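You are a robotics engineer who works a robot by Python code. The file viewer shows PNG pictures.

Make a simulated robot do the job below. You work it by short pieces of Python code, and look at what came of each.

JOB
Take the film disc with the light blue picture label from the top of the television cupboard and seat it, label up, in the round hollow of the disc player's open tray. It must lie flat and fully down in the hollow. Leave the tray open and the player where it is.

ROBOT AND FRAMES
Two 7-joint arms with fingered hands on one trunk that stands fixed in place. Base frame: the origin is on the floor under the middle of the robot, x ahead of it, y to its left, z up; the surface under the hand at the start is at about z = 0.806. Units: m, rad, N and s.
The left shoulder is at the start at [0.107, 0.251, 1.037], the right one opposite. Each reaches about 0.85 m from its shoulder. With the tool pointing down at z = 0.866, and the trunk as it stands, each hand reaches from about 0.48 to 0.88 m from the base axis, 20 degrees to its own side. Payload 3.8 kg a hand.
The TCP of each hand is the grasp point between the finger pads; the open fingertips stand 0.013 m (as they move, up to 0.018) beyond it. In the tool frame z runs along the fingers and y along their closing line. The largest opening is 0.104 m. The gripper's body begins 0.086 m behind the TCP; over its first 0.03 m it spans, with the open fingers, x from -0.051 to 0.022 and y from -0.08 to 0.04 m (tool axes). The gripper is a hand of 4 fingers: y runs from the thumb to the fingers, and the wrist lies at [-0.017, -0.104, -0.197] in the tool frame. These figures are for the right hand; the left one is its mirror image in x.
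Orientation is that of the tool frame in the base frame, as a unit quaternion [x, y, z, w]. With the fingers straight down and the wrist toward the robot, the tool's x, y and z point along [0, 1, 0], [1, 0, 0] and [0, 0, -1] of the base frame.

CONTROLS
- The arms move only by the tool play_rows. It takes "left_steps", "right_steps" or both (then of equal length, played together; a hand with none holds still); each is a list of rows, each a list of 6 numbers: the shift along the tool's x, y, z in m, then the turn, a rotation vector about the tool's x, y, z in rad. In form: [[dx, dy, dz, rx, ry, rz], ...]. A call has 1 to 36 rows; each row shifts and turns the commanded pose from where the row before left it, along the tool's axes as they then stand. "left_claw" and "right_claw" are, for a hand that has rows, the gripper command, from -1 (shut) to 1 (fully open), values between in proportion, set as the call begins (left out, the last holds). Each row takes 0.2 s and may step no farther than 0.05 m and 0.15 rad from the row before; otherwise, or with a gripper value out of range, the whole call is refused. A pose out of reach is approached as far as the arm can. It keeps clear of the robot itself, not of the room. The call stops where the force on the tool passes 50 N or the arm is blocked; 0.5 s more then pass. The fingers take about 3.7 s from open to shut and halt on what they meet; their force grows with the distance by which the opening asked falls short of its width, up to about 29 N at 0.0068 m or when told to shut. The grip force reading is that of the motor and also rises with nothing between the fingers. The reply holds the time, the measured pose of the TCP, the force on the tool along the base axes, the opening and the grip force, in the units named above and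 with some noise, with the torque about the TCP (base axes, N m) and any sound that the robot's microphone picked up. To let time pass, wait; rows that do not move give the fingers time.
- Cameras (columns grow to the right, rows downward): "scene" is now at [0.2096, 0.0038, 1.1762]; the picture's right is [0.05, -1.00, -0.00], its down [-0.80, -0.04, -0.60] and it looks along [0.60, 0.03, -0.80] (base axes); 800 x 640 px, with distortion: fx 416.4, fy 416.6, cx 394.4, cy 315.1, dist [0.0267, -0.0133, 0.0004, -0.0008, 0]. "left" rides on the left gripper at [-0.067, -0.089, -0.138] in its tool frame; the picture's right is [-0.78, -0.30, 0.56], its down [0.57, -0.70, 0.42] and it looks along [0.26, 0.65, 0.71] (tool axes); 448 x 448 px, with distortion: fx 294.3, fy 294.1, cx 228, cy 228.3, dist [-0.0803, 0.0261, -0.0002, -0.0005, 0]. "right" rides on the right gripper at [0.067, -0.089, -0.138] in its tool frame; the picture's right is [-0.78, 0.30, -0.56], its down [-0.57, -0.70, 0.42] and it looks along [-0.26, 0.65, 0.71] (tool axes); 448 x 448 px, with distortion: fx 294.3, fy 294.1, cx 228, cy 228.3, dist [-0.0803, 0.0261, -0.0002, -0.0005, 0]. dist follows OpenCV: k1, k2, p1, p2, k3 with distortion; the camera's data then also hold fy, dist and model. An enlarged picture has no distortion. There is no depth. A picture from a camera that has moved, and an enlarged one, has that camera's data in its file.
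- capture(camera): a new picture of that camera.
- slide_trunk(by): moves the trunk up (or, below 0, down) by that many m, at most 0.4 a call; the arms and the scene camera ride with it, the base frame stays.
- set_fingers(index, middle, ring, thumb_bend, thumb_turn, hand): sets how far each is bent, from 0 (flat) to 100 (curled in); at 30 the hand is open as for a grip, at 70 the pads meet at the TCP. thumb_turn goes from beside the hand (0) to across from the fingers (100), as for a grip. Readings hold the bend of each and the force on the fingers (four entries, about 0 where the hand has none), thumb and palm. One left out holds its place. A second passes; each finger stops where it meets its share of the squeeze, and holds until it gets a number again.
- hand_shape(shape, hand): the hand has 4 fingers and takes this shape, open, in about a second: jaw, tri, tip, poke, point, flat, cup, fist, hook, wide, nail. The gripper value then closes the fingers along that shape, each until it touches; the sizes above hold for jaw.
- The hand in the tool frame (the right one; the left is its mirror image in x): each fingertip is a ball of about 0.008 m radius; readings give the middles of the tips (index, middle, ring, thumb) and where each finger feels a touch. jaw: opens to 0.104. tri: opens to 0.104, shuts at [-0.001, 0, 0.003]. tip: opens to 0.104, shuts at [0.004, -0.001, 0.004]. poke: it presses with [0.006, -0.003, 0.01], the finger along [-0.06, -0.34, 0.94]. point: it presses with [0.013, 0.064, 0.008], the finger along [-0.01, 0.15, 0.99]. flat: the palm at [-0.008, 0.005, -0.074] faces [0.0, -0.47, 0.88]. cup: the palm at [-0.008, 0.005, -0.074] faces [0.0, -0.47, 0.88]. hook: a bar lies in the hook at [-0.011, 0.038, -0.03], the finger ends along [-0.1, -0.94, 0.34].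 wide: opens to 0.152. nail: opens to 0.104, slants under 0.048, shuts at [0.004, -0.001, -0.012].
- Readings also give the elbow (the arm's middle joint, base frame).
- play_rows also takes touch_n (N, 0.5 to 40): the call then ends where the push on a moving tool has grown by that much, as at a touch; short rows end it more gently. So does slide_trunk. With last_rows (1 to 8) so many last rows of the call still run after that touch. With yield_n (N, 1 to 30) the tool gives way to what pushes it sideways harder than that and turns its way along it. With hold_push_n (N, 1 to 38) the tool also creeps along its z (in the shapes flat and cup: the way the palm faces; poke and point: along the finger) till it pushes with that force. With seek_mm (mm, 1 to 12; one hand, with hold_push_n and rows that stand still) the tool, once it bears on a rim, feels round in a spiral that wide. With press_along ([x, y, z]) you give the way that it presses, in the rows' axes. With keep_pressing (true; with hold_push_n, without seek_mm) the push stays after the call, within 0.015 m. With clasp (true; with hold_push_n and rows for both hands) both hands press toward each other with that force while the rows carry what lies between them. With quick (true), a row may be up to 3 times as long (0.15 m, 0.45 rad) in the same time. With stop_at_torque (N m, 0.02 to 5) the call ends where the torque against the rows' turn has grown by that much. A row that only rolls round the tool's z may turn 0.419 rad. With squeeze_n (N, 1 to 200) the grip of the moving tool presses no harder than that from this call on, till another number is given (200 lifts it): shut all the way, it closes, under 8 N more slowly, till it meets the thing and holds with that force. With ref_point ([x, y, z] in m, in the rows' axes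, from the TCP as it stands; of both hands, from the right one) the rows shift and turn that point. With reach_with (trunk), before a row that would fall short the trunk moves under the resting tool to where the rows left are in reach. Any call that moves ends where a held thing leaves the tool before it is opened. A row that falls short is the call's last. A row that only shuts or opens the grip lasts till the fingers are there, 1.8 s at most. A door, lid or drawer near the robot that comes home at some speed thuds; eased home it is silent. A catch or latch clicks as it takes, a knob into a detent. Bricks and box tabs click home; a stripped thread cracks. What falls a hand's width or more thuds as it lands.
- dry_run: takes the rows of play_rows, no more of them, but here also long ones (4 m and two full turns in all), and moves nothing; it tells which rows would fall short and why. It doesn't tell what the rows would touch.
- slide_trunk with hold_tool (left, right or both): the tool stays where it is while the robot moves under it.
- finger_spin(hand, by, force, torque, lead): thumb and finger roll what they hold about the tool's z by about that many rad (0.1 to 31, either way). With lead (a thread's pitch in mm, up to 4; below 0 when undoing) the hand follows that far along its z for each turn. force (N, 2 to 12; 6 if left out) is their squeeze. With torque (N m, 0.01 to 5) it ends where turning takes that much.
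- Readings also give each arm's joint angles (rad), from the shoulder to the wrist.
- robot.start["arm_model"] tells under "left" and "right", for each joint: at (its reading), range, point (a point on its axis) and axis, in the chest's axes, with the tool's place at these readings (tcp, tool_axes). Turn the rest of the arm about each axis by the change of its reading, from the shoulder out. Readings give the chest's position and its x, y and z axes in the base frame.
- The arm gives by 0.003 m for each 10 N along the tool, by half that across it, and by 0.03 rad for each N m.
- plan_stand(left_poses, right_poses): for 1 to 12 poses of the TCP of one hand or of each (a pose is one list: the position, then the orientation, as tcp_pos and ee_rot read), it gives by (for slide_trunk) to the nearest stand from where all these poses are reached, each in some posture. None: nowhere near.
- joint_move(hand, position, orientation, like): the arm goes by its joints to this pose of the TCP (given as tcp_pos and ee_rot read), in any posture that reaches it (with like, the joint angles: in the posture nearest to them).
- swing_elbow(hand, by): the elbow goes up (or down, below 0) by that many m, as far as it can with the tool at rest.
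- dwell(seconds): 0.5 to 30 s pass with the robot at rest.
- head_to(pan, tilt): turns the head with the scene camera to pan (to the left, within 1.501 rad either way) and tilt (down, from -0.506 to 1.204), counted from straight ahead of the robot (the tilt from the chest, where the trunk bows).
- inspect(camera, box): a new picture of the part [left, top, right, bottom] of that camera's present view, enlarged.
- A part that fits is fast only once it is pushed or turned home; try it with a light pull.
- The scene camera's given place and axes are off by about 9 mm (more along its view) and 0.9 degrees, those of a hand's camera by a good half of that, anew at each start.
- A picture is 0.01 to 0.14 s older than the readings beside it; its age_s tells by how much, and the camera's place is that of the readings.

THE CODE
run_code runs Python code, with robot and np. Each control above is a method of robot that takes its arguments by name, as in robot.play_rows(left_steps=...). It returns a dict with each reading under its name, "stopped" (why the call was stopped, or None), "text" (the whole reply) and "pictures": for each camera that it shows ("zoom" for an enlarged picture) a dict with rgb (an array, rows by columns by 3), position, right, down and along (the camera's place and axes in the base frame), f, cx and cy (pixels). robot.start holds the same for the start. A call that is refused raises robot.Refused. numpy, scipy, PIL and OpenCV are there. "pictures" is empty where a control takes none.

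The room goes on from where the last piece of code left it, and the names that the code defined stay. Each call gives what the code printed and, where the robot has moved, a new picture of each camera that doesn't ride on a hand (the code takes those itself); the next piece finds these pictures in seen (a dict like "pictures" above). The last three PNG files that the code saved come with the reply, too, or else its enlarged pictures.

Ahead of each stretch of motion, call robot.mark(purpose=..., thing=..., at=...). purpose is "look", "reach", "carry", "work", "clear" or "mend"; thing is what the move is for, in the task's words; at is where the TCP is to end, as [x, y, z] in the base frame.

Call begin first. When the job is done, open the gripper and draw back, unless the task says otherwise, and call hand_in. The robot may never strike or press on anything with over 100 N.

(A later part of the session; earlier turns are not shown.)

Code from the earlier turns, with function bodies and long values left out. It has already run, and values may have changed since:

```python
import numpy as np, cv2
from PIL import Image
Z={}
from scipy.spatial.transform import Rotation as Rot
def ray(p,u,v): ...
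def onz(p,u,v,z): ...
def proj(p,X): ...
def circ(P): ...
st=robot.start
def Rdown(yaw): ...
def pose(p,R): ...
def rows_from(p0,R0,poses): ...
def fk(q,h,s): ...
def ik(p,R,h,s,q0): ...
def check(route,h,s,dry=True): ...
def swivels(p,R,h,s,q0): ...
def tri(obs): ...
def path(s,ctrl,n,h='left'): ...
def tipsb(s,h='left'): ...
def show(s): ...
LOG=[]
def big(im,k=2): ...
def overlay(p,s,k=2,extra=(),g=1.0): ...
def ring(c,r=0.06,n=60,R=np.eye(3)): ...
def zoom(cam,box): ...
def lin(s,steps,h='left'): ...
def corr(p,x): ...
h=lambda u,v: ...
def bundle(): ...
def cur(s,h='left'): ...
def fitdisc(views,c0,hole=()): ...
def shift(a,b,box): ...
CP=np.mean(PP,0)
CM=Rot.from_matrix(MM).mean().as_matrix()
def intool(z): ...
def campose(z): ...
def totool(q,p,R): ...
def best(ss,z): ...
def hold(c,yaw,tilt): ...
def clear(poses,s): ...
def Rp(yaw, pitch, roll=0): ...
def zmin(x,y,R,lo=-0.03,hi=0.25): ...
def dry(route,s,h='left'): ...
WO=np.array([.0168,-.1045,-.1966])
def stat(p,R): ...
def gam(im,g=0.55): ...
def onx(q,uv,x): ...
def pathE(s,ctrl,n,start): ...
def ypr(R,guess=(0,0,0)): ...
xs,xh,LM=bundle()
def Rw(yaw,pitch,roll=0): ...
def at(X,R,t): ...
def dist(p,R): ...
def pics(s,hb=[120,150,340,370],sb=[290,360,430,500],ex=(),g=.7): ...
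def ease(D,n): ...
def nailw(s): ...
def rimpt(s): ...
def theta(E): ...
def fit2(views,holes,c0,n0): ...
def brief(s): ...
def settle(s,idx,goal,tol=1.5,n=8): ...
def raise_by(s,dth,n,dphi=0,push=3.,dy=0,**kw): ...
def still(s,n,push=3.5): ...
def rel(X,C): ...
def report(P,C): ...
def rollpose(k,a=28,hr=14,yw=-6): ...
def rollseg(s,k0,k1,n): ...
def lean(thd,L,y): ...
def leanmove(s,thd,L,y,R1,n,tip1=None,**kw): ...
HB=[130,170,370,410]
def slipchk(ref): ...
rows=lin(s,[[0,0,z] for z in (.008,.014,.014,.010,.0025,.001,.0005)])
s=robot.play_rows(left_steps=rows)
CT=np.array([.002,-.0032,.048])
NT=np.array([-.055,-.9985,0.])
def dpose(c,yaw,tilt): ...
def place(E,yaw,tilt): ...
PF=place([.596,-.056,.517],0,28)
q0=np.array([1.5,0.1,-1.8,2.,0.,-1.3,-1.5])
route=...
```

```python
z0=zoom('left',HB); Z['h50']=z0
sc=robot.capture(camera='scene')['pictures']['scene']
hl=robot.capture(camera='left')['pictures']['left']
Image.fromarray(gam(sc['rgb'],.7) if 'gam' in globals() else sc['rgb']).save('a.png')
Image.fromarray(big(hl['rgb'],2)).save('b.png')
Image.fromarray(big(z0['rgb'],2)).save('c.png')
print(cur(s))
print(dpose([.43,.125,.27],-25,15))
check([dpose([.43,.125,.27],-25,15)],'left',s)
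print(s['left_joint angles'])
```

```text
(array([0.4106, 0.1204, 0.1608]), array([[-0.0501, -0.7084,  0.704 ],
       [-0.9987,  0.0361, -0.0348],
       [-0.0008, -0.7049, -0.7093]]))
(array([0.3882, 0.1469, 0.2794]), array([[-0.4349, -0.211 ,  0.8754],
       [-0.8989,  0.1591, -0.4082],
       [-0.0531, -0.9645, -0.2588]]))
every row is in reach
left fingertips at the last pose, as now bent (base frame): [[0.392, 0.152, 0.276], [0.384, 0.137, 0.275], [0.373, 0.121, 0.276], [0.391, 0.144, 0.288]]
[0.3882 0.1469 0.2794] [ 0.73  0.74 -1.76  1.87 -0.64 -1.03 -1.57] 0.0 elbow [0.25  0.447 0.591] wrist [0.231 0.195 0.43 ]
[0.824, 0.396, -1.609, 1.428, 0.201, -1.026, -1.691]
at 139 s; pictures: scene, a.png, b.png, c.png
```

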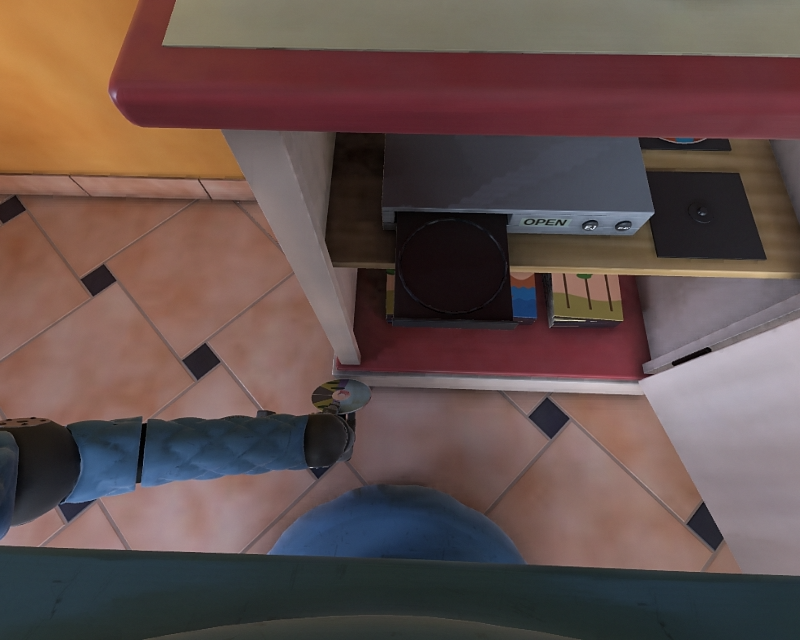

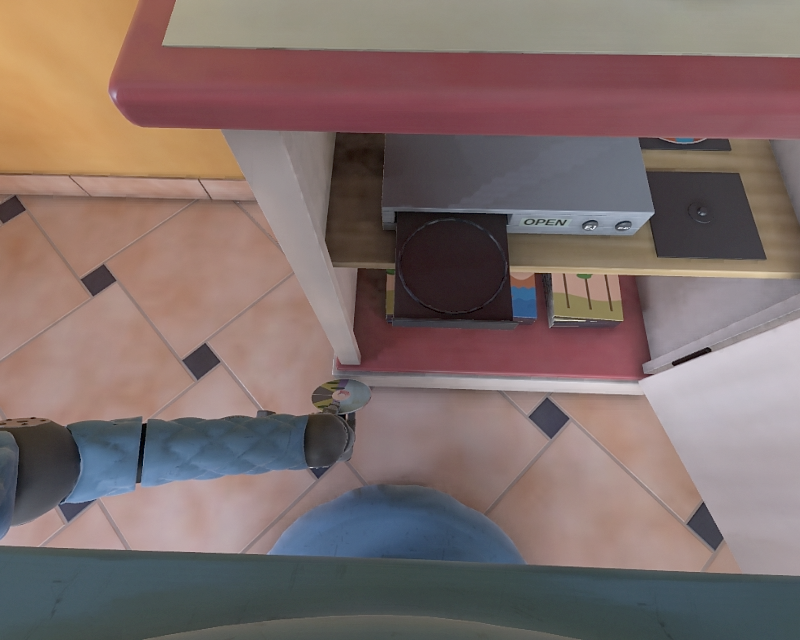

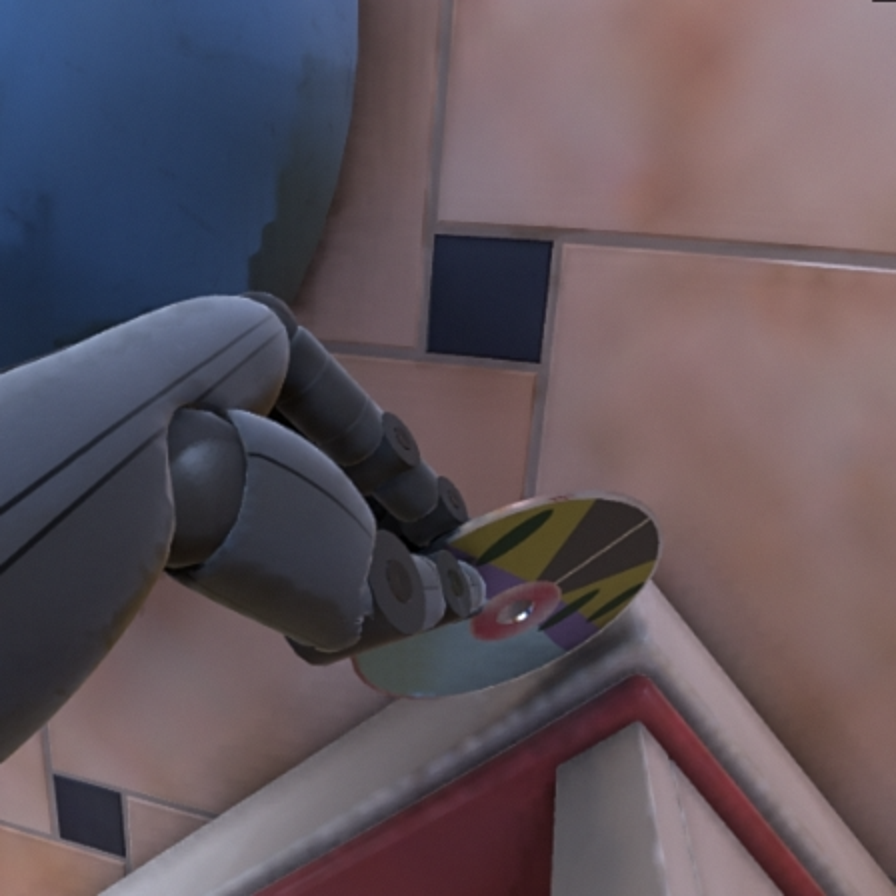

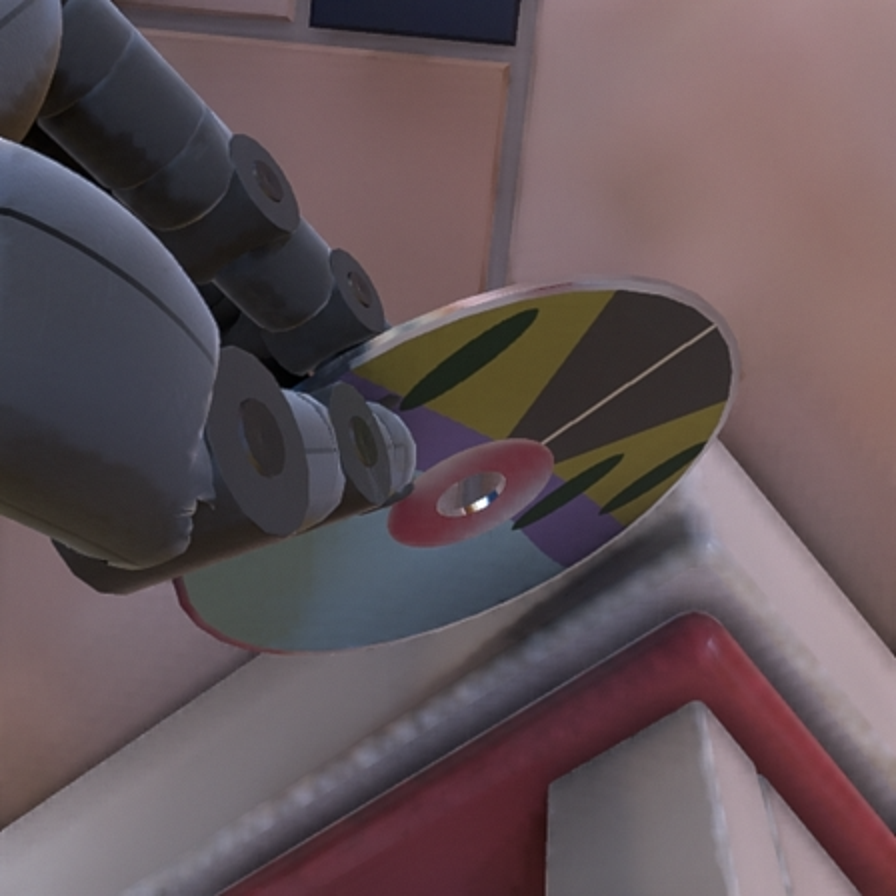

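```python
P1=dpose([.43,.125,.27],-25,17)
robot.mark(purpose='carry',thing='film disc with the light blue picture label',at=[0.499,-0.054,0.565])
rows,poses=path(s,[P1],14)
s=robot.play_rows(left_steps=rows)
brief(s); print(cur(s)[0], s['left_joint angles'], s['stopped'])
z,m=slipchk(Z['h50']); Z['h51']=z
Image.fromarray(big(z['rgb'],2)).save('a.png')
```

```text
143.0 theta 69.7 len 0.2894 [-0.2, 0.0, 0.3] [5.7, 1.9, 1.1, 0.0, 8.6, 0.0] [70.0, 71.0, 72.0, 69.0, 100.0] [[-0.0069, 0.0036, 0.0038], [0.0114, 0.0028, 0.0034], [0.0303, 0.0023, 0.0001], [-0.0002, -0.0099, 0.0029]] [[-0.0073, -0.0016, 0.0045], [0.0111, -0.0036, 0.0034], [0.0296, -0.005, -0.0008], [-0.0003, -0.0038, 0.0037]] None
[0.3878 0.1465 0.2796] [0.756, 0.747, -1.791, 1.902, -0.592, -1.059, -1.59] None
slip px [(0.927, [0.009999999776482582, -1.2899999618530273]), (0.8, [-1.2599999904632568, -0.2199999988079071])]
at 143 s; pictures: scene, a.png
```

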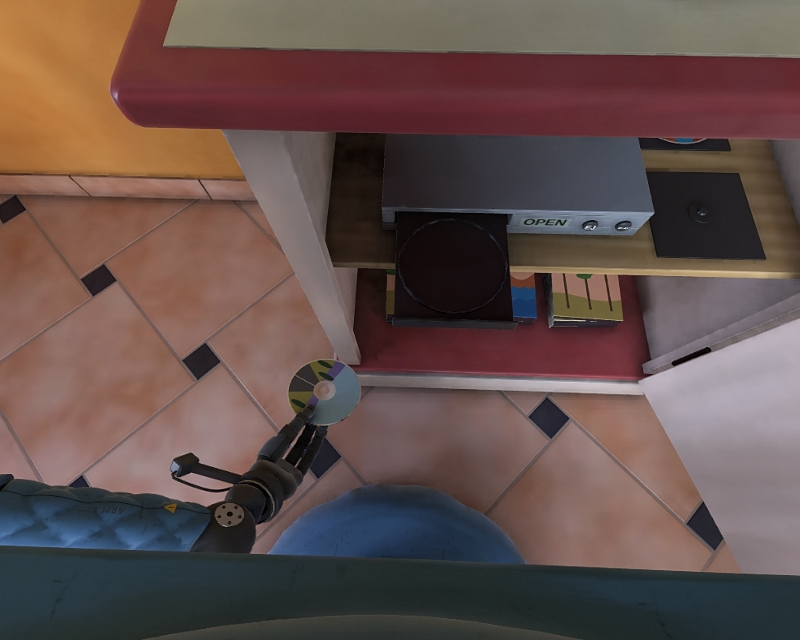

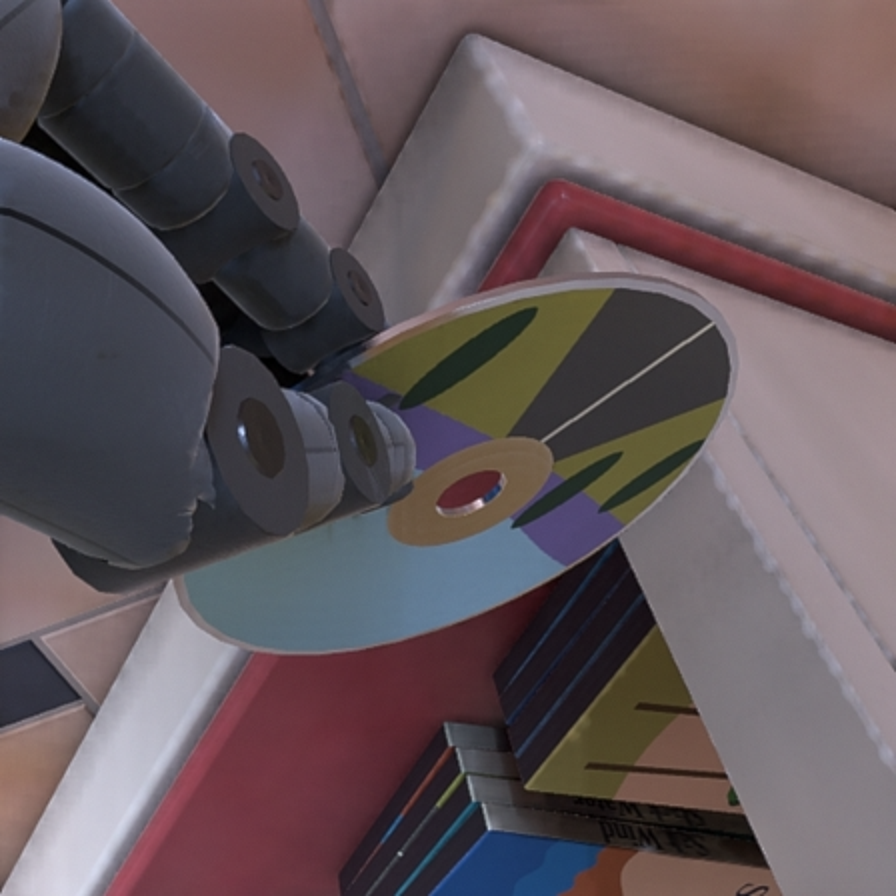

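```python
s=robot.slide_trunk(by=0.19)
brief(s); print(cur(s), s['left_joint angles'], s['stopped']); print(cur(s,'right')[0]); print(s['text'][:600])
z,m=slipchk(Z['h51']); Z['h52']=z
Image.fromarray(big(z['rgb'],2)).save('a.png')
hl=robot.capture(camera='left')['pictures']['left']; Z['hl52']=hl
Image.fromarray(big(gam(hl['rgb'],.7),2)).save('b.png')
```

```text
145.9 theta 77.6 len 0.4735 [0.5, 0.5, -0.3] [7.9, 1.8, 1.2, 0.1, 10.8, 0.0] [70.0, 72.0, 72.0, 69.0, 100.0] [[-0.0063, 0.0024, 0.0045], [0.0107, 0.003, 0.0018], [0.0303, 0.0023, 0.0001], [-0.0004, -0.011, 0.003]] [[-0.0074, -0.0034, 0.0041], [0.0113, -0.0046, 0.0031], [0.0293, -0.0051, 0.0006], [0.0001, -0.0046, 0.0024]] None
(array([0.3875, 0.1466, 0.4705]), array([[-0.4345, -0.2373,  0.8689],
       [-0.8991,  0.1709, -0.403 ],
       [-0.0529, -0.9563, -0.2876]])) [0.506, 0.724, -1.538, 1.805, -0.393, -0.881, -1.808] None
[ 0.5483 -0.3085  1.189 ]
time: 145.9
left_tcp_pos: [0.3875, 0.1466, 0.4705]
left_ee_rot: [-0.413, 0.688, -0.494, 0.335]
left_ft_force: [0.5, 0.5, -0.3]
left_torque: [0.03, 0.02, -0.03]
left_finger_gap: 0.0
left_grip_force: 10.1
left_shape: wide
left_bend: [70.0, 72.0, 72.0, 69.0, 100.0]
left_finger forces: [7.9, 1.8, 1.2, 0.1, 10.8, 0.0]
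left_fingertips: [[-0.0063, 0.0024, 0.0045], [0.0107, 0.003, 0.0018], [0.0303, 0.0023, 0.0001], [-0.0004, -0.011, 0.003]]
left_touch: [[-0.0074, -0.0034, 0.0041], [0.0113, -0.0046, 0.0031], [0.0293, -0.0051, 0.0006], [0.0001, -0.0046, 0.0024]]
left_joint angles: [0.506, 0.724, -1.538,
slip px [(0.91, [0.33000001311302185, 2.240000009536743]), (0.867, [-2.240000009536743, 1.4299999475479126])]
at 146 s; pictures: scene, a.png, b.png
```

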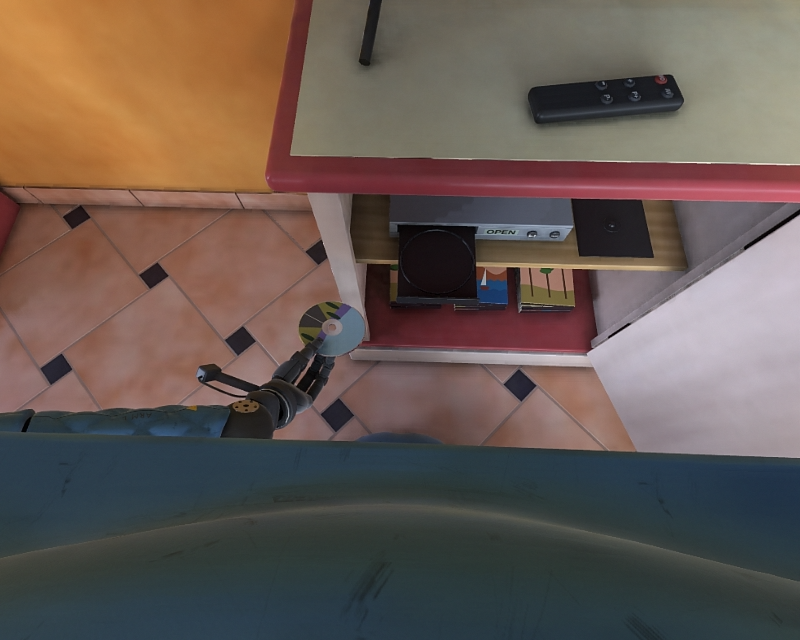

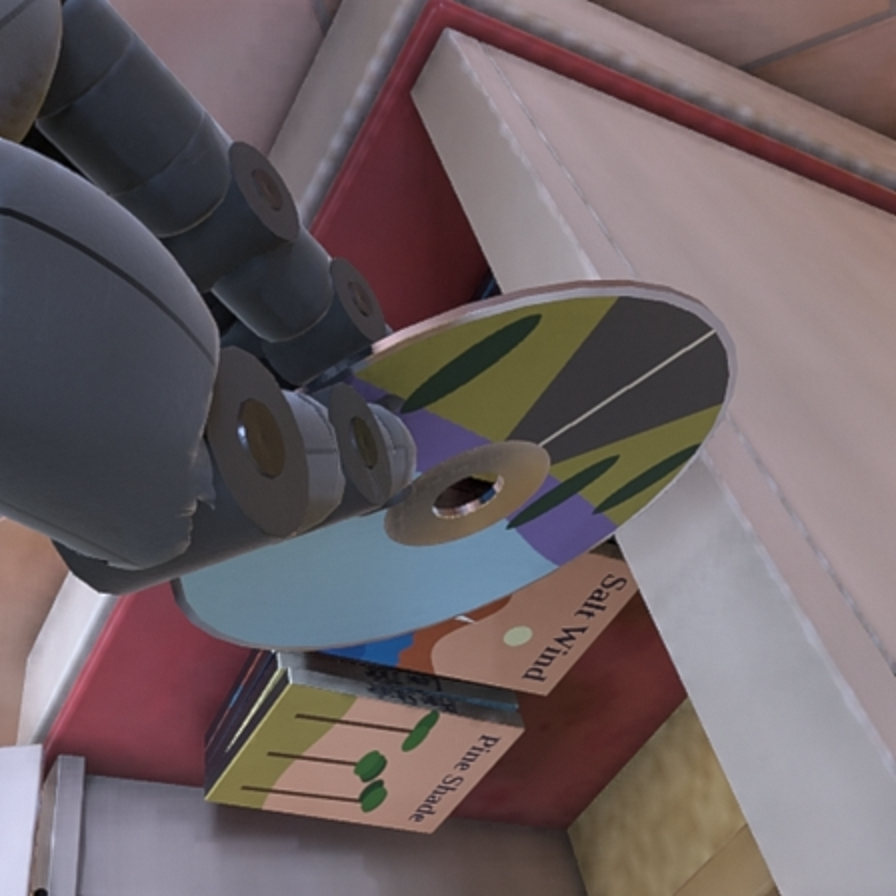

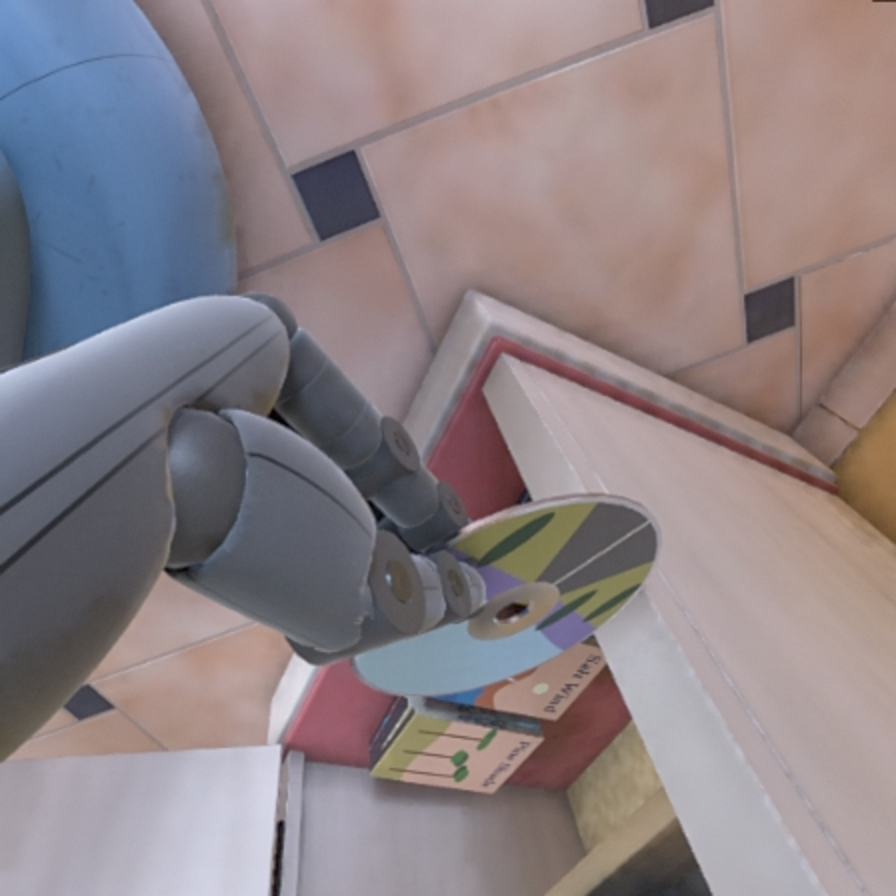

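```python
TB=[370,195,505,330]
zt=zoom('scene',TB); Z['tray20']=zt
print(zt['rgb'].shape, zt['position'], zt['f'])
Image.fromarray(overlay(corr(zt,xs),s,k=1,g=.5,extra=[ring([.537,-.056,.516],.0645)])).save('a.png')
def handcam(p,R):
    q=dict(Z['hl52']); q['position']=CP; q['right'],q['down'],q['along']=CM.T; q=corr(q,xh)
    q['position']=p+R@q['position']
    for k in('right','down','along'): q[k]=R@q[k]
    return q
ims=[]
for c,y,t in [([.43,.04,.585],-22,18),([.46,0.0,.60],-15,22),([.49,-.03,.60],-8,26),([.53,-.056,.575],0,30)]:
    p,R=dpose(c,y,t); q=handcam(p,R); im=gam(Z['hl52']['rgb'],.7).copy()
    for u in proj(q,ring([.537,-.056,.516],.0645)): cv2.circle(im,(int(u[0]),int(u[1])),1,(0,255,0),-1)
    ims.append(im)
Image.fromarray(np.vstack([np.hstack(ims[:2]),np.hstack(ims[2:])])).save('b.png')
route=[dpose([.425,.11,.56],-24,17),dpose([.43,.04,.595],-22,18),dpose([.46,0,.60],-15,22),dpose([.53,-.056,.575],0,30),place([.596,-.056,.517],0,30)]
check(route,'left',s)
route=[dpose([.425,.11,.56],-24,17),dpose([.43,.04,.595],-22,18),dpose([.46,0,.60],-15,22),dpose([.53,-.056,.575],-15,30),place([.594,-.071,.517],-15,35)]
check(route,'left',s)
print([ (j['range']) for j in robot.start['arm_model']['left']['joints']] if 'joints' in robot.start['arm_model']['left'] else robot.start['arm_model']['left'])
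```

```text
(640, 800, 3) [0.1881 0.0025 1.1556] 1979.0
every row is in reach
left fingertips at the last pose, as now bent (base frame): [[0.503, -0.046, 0.565], [0.5, -0.064, 0.564], [0.499, -0.083, 0.565], [0.509, -0.054, 0.576]]
[0.3831 0.131  0.5711] [ 0.58  0.8  -1.53  2.18 -0.23 -1.16 -1.94] 0.0 elbow [0.19  0.461 0.805] wrist [0.23  0.175 0.727]
[0.3876 0.0595 0.6069] [ 0.61  0.56 -1.5   2.2  -0.16 -1.44 -2.  ] 0.0 elbow [0.215 0.395 0.767] wrist [0.235 0.097 0.766]
[0.4165 0.0139 0.6151] [ 0.66  0.32 -1.41  2.05 -0.05 -1.61 -2.  ] 0.0 elbow [0.239 0.325 0.75 ] wrist [0.272 0.029 0.785]
[ 0.4869 -0.0538  0.5963] [ 0.75 -0.05 -1.24  1.53  0.08 -1.65 -1.94] 0.0 elbow [0.272 0.206 0.761] wrist [ 0.368 -0.076  0.784]
[ 0.5009 -0.0538  0.5683] [ 0.75 -0.06 -1.25  1.41  0.08 -1.54 -1.95] 0.0 elbow [0.273 0.202 0.762] wrist [ 0.382 -0.076  0.756]
every row is in reach
left fingertips at the last pose, as now bent (base frame): [[0.511, -0.039, 0.573], [0.504, -0.055, 0.572], [0.497, -0.073, 0.573], [0.515, -0.048, 0.584]]
[0.3831 0.131  0.5711] [ 0.58  0.8  -1.53  2.18 -0.23 -1.16 -1.94] 0.0 elbow [0.19  0.461 0.805] wrist [0.23  0.175 0.727]
[0.3876 0.0595 0.6069] [ 0.61  0.56 -1.5   2.2  -0.16 -1.44 -2.  ] 0.0 elbow [0.215 0.395 0.767] wrist [0.235 0.097 0.766]
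[0.4165 0.0139 0.6151] [ 0.66  0.32 -1.41  2.05 -0.05 -1.61 -2.  ] 0.0 elbow [0.239 0.325 0.75 ] wrist [0.272 0.029 0.785]
[ 0.4889 -0.0427  0.5963] [ 0.79  0.1  -1.29  1.67  0.19 -1.55 -2.13] 0.0 elbow [0.283 0.252 0.764] wrist [ 0.369 -0.034  0.784]
[ 0.5074 -0.0455  0.5764] [ 0.82  0.05 -1.25  1.52  0.29 -1.51 -2.2 ] 0.0 elbow [0.293 0.237 0.771] wrist [ 0.403 -0.041  0.774]
{'at': [1.8141, 0.82449, -0.73199, 1.94482, 1.27077, -2.01603, 0.87109], 'range': [[-1.15192, 2.96706], [-0.40143, 2.56563], [-2.56563, 2.56563], [0.03491, 2.51327], [-2.86234, 2.86234], [-2.00713, 2.00713], [-3.00197, 3.00197]], 'point': [[0.0153, 0.1818, 0.0001], [0.0153, 0.2508, 0.0001], [0.0789, 0.3218, 0.0162], [0.2362, 0.4741, 0.0787], [0.2606, 0.4236, 0.1612], [0.2671, 0.2839, 0.3074], [0.3098, 0.2839, 0.2727]], 'axis': [[0.0, -1.0, 0.0001], [-0.2452, 0.0001, 0.9695], [-0.6582, -0.7342, -0.1664], [0.6934, -0.5051, -0.5139], [-0.0325, 0.6905, -0.7226], [-0.4828, -0.6439, -0.5935], [-0.7758, 0.0, 0.631]], 'slides': [False, False, False, False, False, False, False], 'tcp': [0.4157, 0.2671, 0.1416], 'tool_axes': [[0.0001, 1.0, 0.0], [0.9708, -0.0001, 0.2398], [0.2398, 0.0, -0.9708]]}
at 146 s; pictures: scene, a.png, b.png
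```

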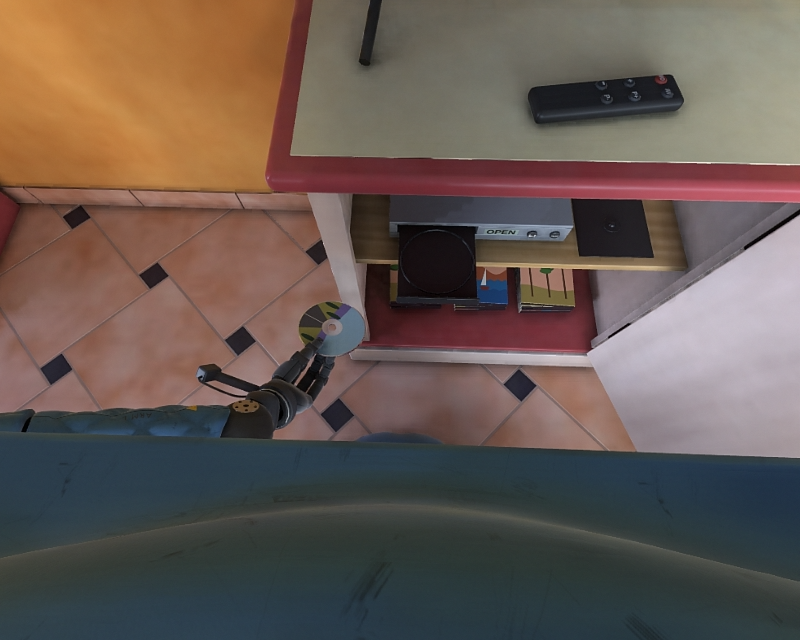

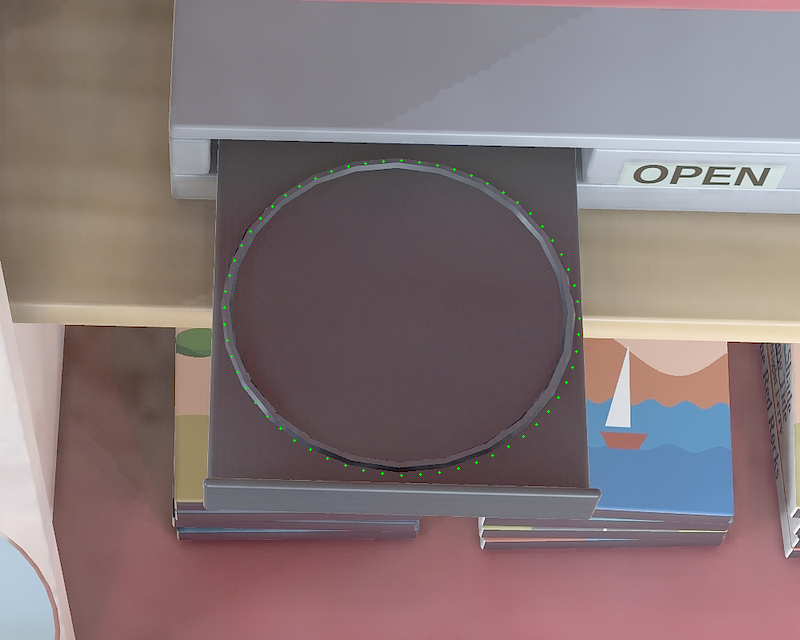

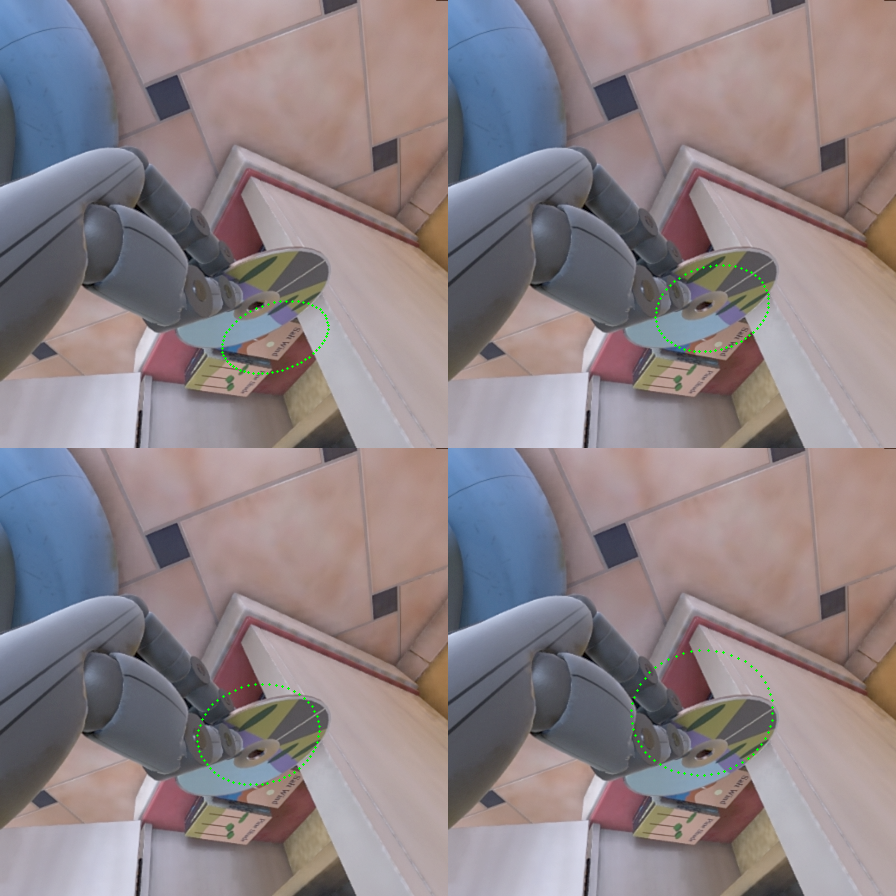

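```python
BOX={'stile':([.5125,.083,0],[.9,.123,.78]),'top':([.468,-.7,.775],[.9,.153,.806]),'tray':([.4607,-.126,.50],[.62,.014,.531]),'player':([.606,-.25,.48],[.85,.035,.555]),'shelf':([.555,-.55,.45],[.9,.09,.495])}
def dbox(P,b):
    lo,hi=map(np.array,b); P=np.atleast_2d(P); return np.linalg.norm(np.maximum(0,np.maximum(lo-P,P-hi)),axis=1).min()
RN=Rot.align_vectors([NT],[[0,0,1]])[0].as_matrix()
def clear(poses):
    out={}
    parts={'disc':(ring(CT,.06,60,RN),0),'knuck':(np.array([[x,y,z] for x in(-.012,.012,.038) for y,z in((.003,.004),(.018,-.008),(.034,-.028),(.02,-.075))]),.011),'cam':(np.array([CP]),.028),'wrist':(np.array([WO]),.045)}
    for p,R in poses:
        for k,(P,r) in parts.items():
            for n,b in BOX.items():
                d=dbox(P@R.T+p,b)-r; out[k,n]=min(out.get((k,n),9),d)
    return {k:round(v,3) for k,v in out.items() if v<.06}
route=[dpose([.425,.115,.575],-24,18),dpose([.435,.01,.615],-17,24),dpose([.528,-.045,.588],-10,32)]
rows,poses=path(s,route,24)
print(clear(poses)); print(np.abs(np.array(rows)).max(0)); print(robot.dry_run(left_steps=rows)['text'])
print(clear([place([.596,-.066,.517],-10,35)]), place([.596,-.066,.517],-10,35)[0], WO, CP)
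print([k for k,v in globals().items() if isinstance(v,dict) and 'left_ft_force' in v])
```

```text
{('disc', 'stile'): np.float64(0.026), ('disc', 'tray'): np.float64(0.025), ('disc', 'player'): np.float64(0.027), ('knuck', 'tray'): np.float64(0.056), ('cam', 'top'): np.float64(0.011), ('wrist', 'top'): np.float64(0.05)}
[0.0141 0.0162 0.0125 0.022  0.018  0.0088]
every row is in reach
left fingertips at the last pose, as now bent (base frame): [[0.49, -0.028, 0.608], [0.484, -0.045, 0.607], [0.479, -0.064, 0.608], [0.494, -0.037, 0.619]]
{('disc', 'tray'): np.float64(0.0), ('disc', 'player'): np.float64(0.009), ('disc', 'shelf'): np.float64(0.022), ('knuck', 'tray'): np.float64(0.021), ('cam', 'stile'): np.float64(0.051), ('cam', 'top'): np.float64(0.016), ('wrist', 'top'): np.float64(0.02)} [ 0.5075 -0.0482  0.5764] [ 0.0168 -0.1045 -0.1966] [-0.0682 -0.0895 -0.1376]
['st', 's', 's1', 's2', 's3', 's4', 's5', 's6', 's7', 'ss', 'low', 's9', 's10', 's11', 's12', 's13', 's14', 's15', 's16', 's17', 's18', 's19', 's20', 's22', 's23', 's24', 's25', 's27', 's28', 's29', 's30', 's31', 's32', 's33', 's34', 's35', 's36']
at 146 s; pictures: scene
```

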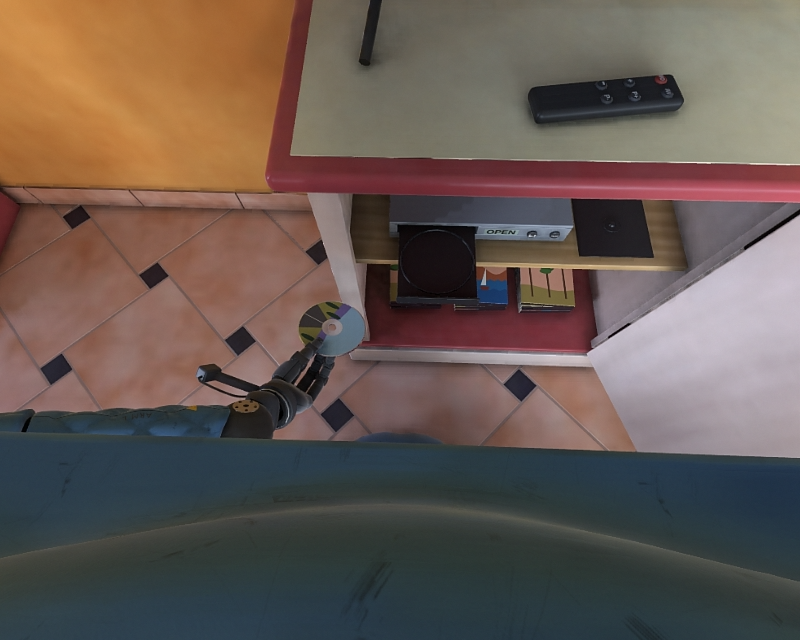

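```python
zc=zoom('scene',[180,290,380,450]); Z['s52']=zc
p,R=cur(s); q=corr(zc,xs); im=gam(zc['rgb'],.6).copy()
for P,r in((CP,.028),(WO,.045),(CP,.002)):
    X=p+R@P; u=proj(q,X)[0]; cv2.circle(im,(int(u[0]),int(u[1])),int(r/((X-q['position'])@q['along'])*q['f']),(255,255,0),1)
for u in proj(q,ring(CT,.06,60,RN)@R.T+p): cv2.circle(im,(int(round(u[0])),int(round(u[1]))),1,(0,255,0),-1)
for d in (.01,.02,.03,.04):
    u=proj(q,p+R@(CP-d*CM[:,2]))[0]; cv2.circle(im,(int(u[0]),int(u[1])),2,(255,0,0),-1)
Image.fromarray(im).save('a.png')
for k in ['s1','s2','s3','s4','s5','s6','s7','s9','s10','s11','s12','s13','s14','s15','s16','s17','s18','s19','s20']:
    v=globals()[k]; print(k,v['time'],v['left_tcp_pos'],v['left_ft_force'],v['left_finger forces'])
```

```text
s1 5.1 [0.4847, -0.0209, 0.8278] [-0.5, 0.0, 0.9] [0.0, 0.0, 0.1, 0.1, 0.1, 0.1]
s2 7.6 [0.4839, -0.0227, 0.808] [0.4, 0.4, 0.5] [0.0, 0.0, 0.0, 0.0, 0.0, 0.0]
s3 11.2 [0.4484, 0.0792, 0.8081] [-0.4, -1.7, 3.2] [0.1, 3.0, 0.1, 0.1, 0.0, 0.0]
s4 13.8 [0.4962, 0.1249, 0.8108] [0.2, 0.1, 0.2] [0.0, 0.0, 0.0, 0.0, 0.0, 0.0]
s5 16.6 [0.4968, 0.1228, 0.8046] [-0.8, -0.7, 2.8] [6.6, 1.1, 0.0, 0.0, 7.3, 0.0]
s6 18.5 [0.4869, 0.1225, 0.8235] [-0.7, -1.0, -0.3] [3.0, 2.6, 0.1, 0.1, 5.2, 0.0]
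s7 19.7 [0.4992, 0.1228, 0.8218] [-0.8, 0.2, 0.0] [3.0, 2.5, 0.0, 0.0, 5.1, 0.0]
s9 32.6 [0.3607, 0.1504, 0.3604] [-0.5, 1.1, 0.4] [0.1, 0.0, 0.0, 0.0, 0.0, 0.0]
s10 38.1 [0.3613, 0.149, 0.17] [-0.5, -0.2, 0.0] [0.1, 0.1, 0.1, 0.0, 0.0, 0.0]
s11 41.3 [0.3606, 0.1496, 0.1691] [0.5, 0.0, 0.1] [0.0, 0.1, 0.1, 0.0, 0.1, 0.0]
s12 48.9 [0.3843, 0.134, 0.0575] [1.6, 0.4, 0.7] [0.0, 0.0, 0.1, 0.0, 0.1, 0.1]
s13 51.2 [0.3841, 0.1351, 0.041] [-0.2, -0.4, 0.2] [0.1, 0.3, 0.0, 0.1, 0.0, 0.0]
s14 54.2 [0.4484, 0.1627, 0.0415] [-1.4, -0.4, 3.7] [0.0, 3.1, 0.0, 0.0, 0.0, 0.1]
s15 58.9 [0.3636, 0.1427, 0.0392] [-0.4, 0.3, 0.6] [0.1, 0.8, 0.0, 0.1, 0.1, 0.0]
s16 61.7 [0.3869, 0.1401, 0.0454] [-1.6, 1.0, 5.4] [0.0, 4.7, 0.1, 0.0, 0.0, 0.0]
s17 67.4 [0.3992, 0.1373, 0.0358] [-0.8, 0.1, 1.7] [0.0, 1.8, 0.0, 0.1, 0.0, 0.0]
s18 69.0 [0.4022, 0.1358, 0.0379] [-3.5, 0.3, 2.7] [0.0, 5.5, 0.1, 0.0, 0.0, 0.0]
s19 70.7 [0.4056, 0.1358, 0.0481] [-1.7, 0.1, -0.6] [0.0, 2.0, 0.0, 0.0, 0.0, 0.0]
s20 75.5 [0.4376, 0.136, 0.118] [-1.1, -0.2, 1.7] [0.1, 1.9, 0.0, 0.0, 0.0, 0.1]
at 146 s; pictures: a.png
```

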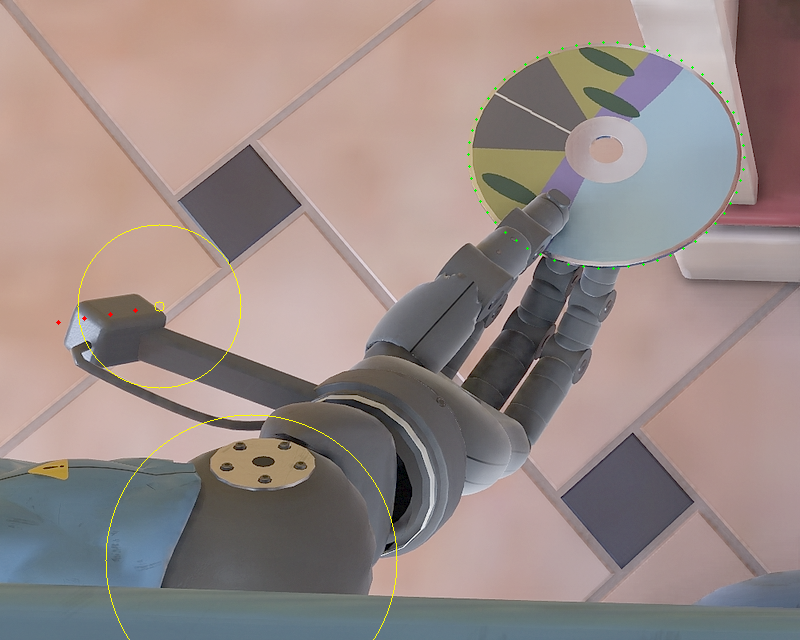

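```python
def clear(poses):
    out={}
    parts={'disc':(ring(CT,.06,60,RN),0),'knuck':(np.array([[x,y,z] for x in(-.012,.012,.038) for y,z in((.003,.004),(.018,-.008),(.034,-.028),(.02,-.075))]),.011),'cam':(np.array([CP-.018*CM[:,2]]),.02),'wrist':(np.array([WO]),.045)}
    for p,R in poses:
        for k,(P,r) in parts.items():
            for n,b in BOX.items():
                d=dbox(P@R.T+p,b)-r; out[k,n]=min(out.get((k,n),9),d)
    return {k:round(float(v),3) for k,v in out.items() if v<.06}
route=[dpose([.425,.115,.575],-24,18),dpose([.435,.01,.612],-17,24),dpose([.522,-.044,.585],-10,30)]
rows,poses=path(s,route,22)
c=clear(poses); print(c); assert min(c.values())>.018
robot.mark(purpose='carry',thing='film disc with the light blue picture label',at=[0.505,-0.048,0.573])
s=robot.play_rows(left_steps=rows); s53=s
brief(s); print(cur(s)[0],route[-1][0], s['left_joint angles'], s['stopped'])
z,m=slipchk(Z['h52']); Z['h53']=z
HB2=[150,160,390,400]
z2=zoom('left',HB2); Z['h53b']=z2
Image.fromarray(overlay(corr(z2,xh),s,g=.55,extra=[ring([.537,-.056,.516],.0645)])).save('a.png')
zt=zoom('scene',TB); Z['s53']=zt
Image.fromarray(gam(zt['rgb'],.55)).save('b.png')
```

```text
{('disc', 'stile'): 0.026, ('disc', 'tray'): 0.024, ('disc', 'player'): 0.032, ('knuck', 'tray'): 0.051, ('cam', 'top'): 0.033}
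151.4 theta 89.3 len 0.6154 [-0.1, 0.6, -0.3] [8.3, 0.8, 1.5, 0.1, 10.4, 0.0] [70.0, 71.0, 72.0, 68.0, 100.0] [[-0.0063, 0.0024, 0.0045], [0.0114, 0.0031, 0.0025], [0.0303, 0.0023, 0.0001], [-0.0004, -0.011, 0.003]] [[-0.0067, -0.004, 0.0042], [0.0115, -0.0039, 0.0032], [0.0292, -0.0038, 0.0001], [-0.0004, -0.0048, 0.0022]] None
[ 0.48   -0.0347  0.6058] [ 0.4799 -0.0344  0.6063] [0.787, 0.096, -1.304, 1.726, 0.175, -1.639, -2.028] None
slip px [(0.61, [1.8200000524520874, 0.03999999910593033]), (0.373, [-1.399999976158142, -1.8799999952316284])]
at 151 s; pictures: scene, a.png, b.png
```

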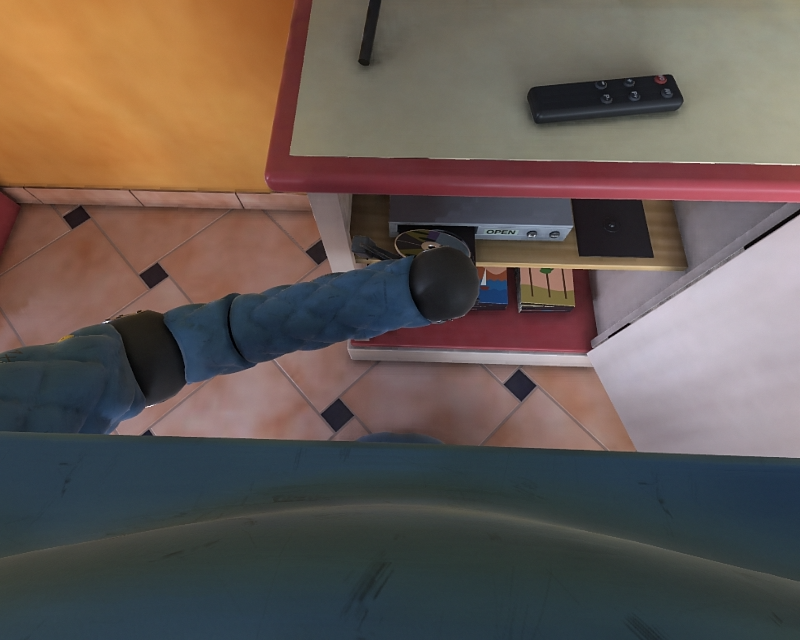

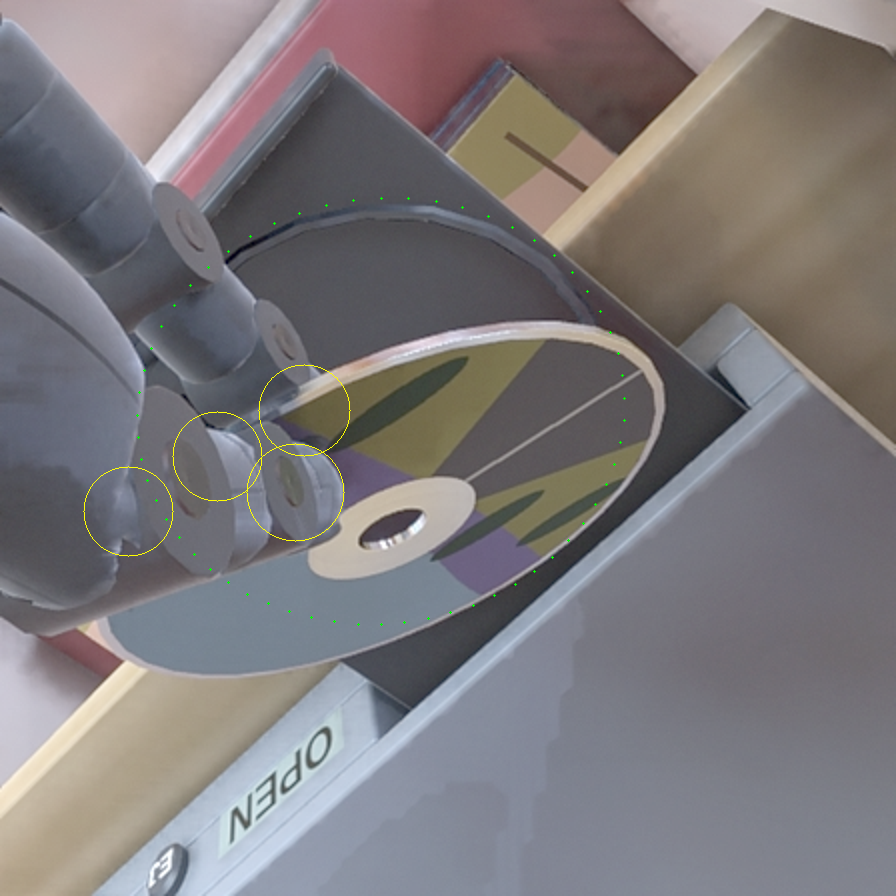

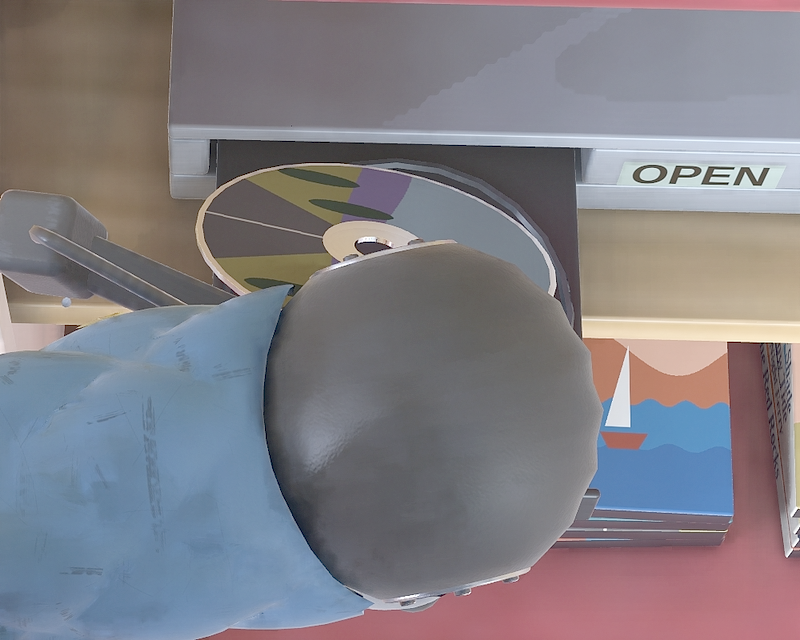

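```python
def stretch(rgb,lo=1,hi=99,g=.7):
    a=rgb.astype(float); l,h_=np.percentile(a,lo),np.percentile(a,hi); return (255*np.clip((a-l)/(h_-l),0,1)**g).astype(np.uint8)
def avgzoom(cam,box,n=6):
    zs=[zoom(cam,box) for _ in range(n)]; z=dict(zs[0]); z['rgbf']=np.mean([q['rgb'].astype(float) for q in zs],0); z['rgb']=np.round(z['rgbf']).astype(np.uint8)
    for k in('position','right','down','along'): z[k]=np.mean([q[k] for q in zs],0)
    return z
za=avgzoom('left',[205,165,325,285]); Z['h53c']=za
def lv(z,top=70,g=.8): return (255*np.clip(z.get('rgbf',z['rgb'])/top,0,1)**g).astype(np.uint8)
Image.fromarray(big(lv(za,90),2)).save('a.png')
Image.fromarray(big(lv(Z['tray20'],110)[130:530,190:620],2)).save('b.png')
print(Z['ta']['rgb'].shape,Z['tray10']['rgb'].shape,Z['ta']['position'],Z['ta']['f'],Z['tray10']['f'])
Image.fromarray(lv(Z['ta'],110)).save('c.png')
```

```text
(640, 800, 3) (640, 800, 3) [0.2096 0.0038 1.1762] 2675.0 1913.4
at 151 s; pictures: a.png, b.png, c.png
```

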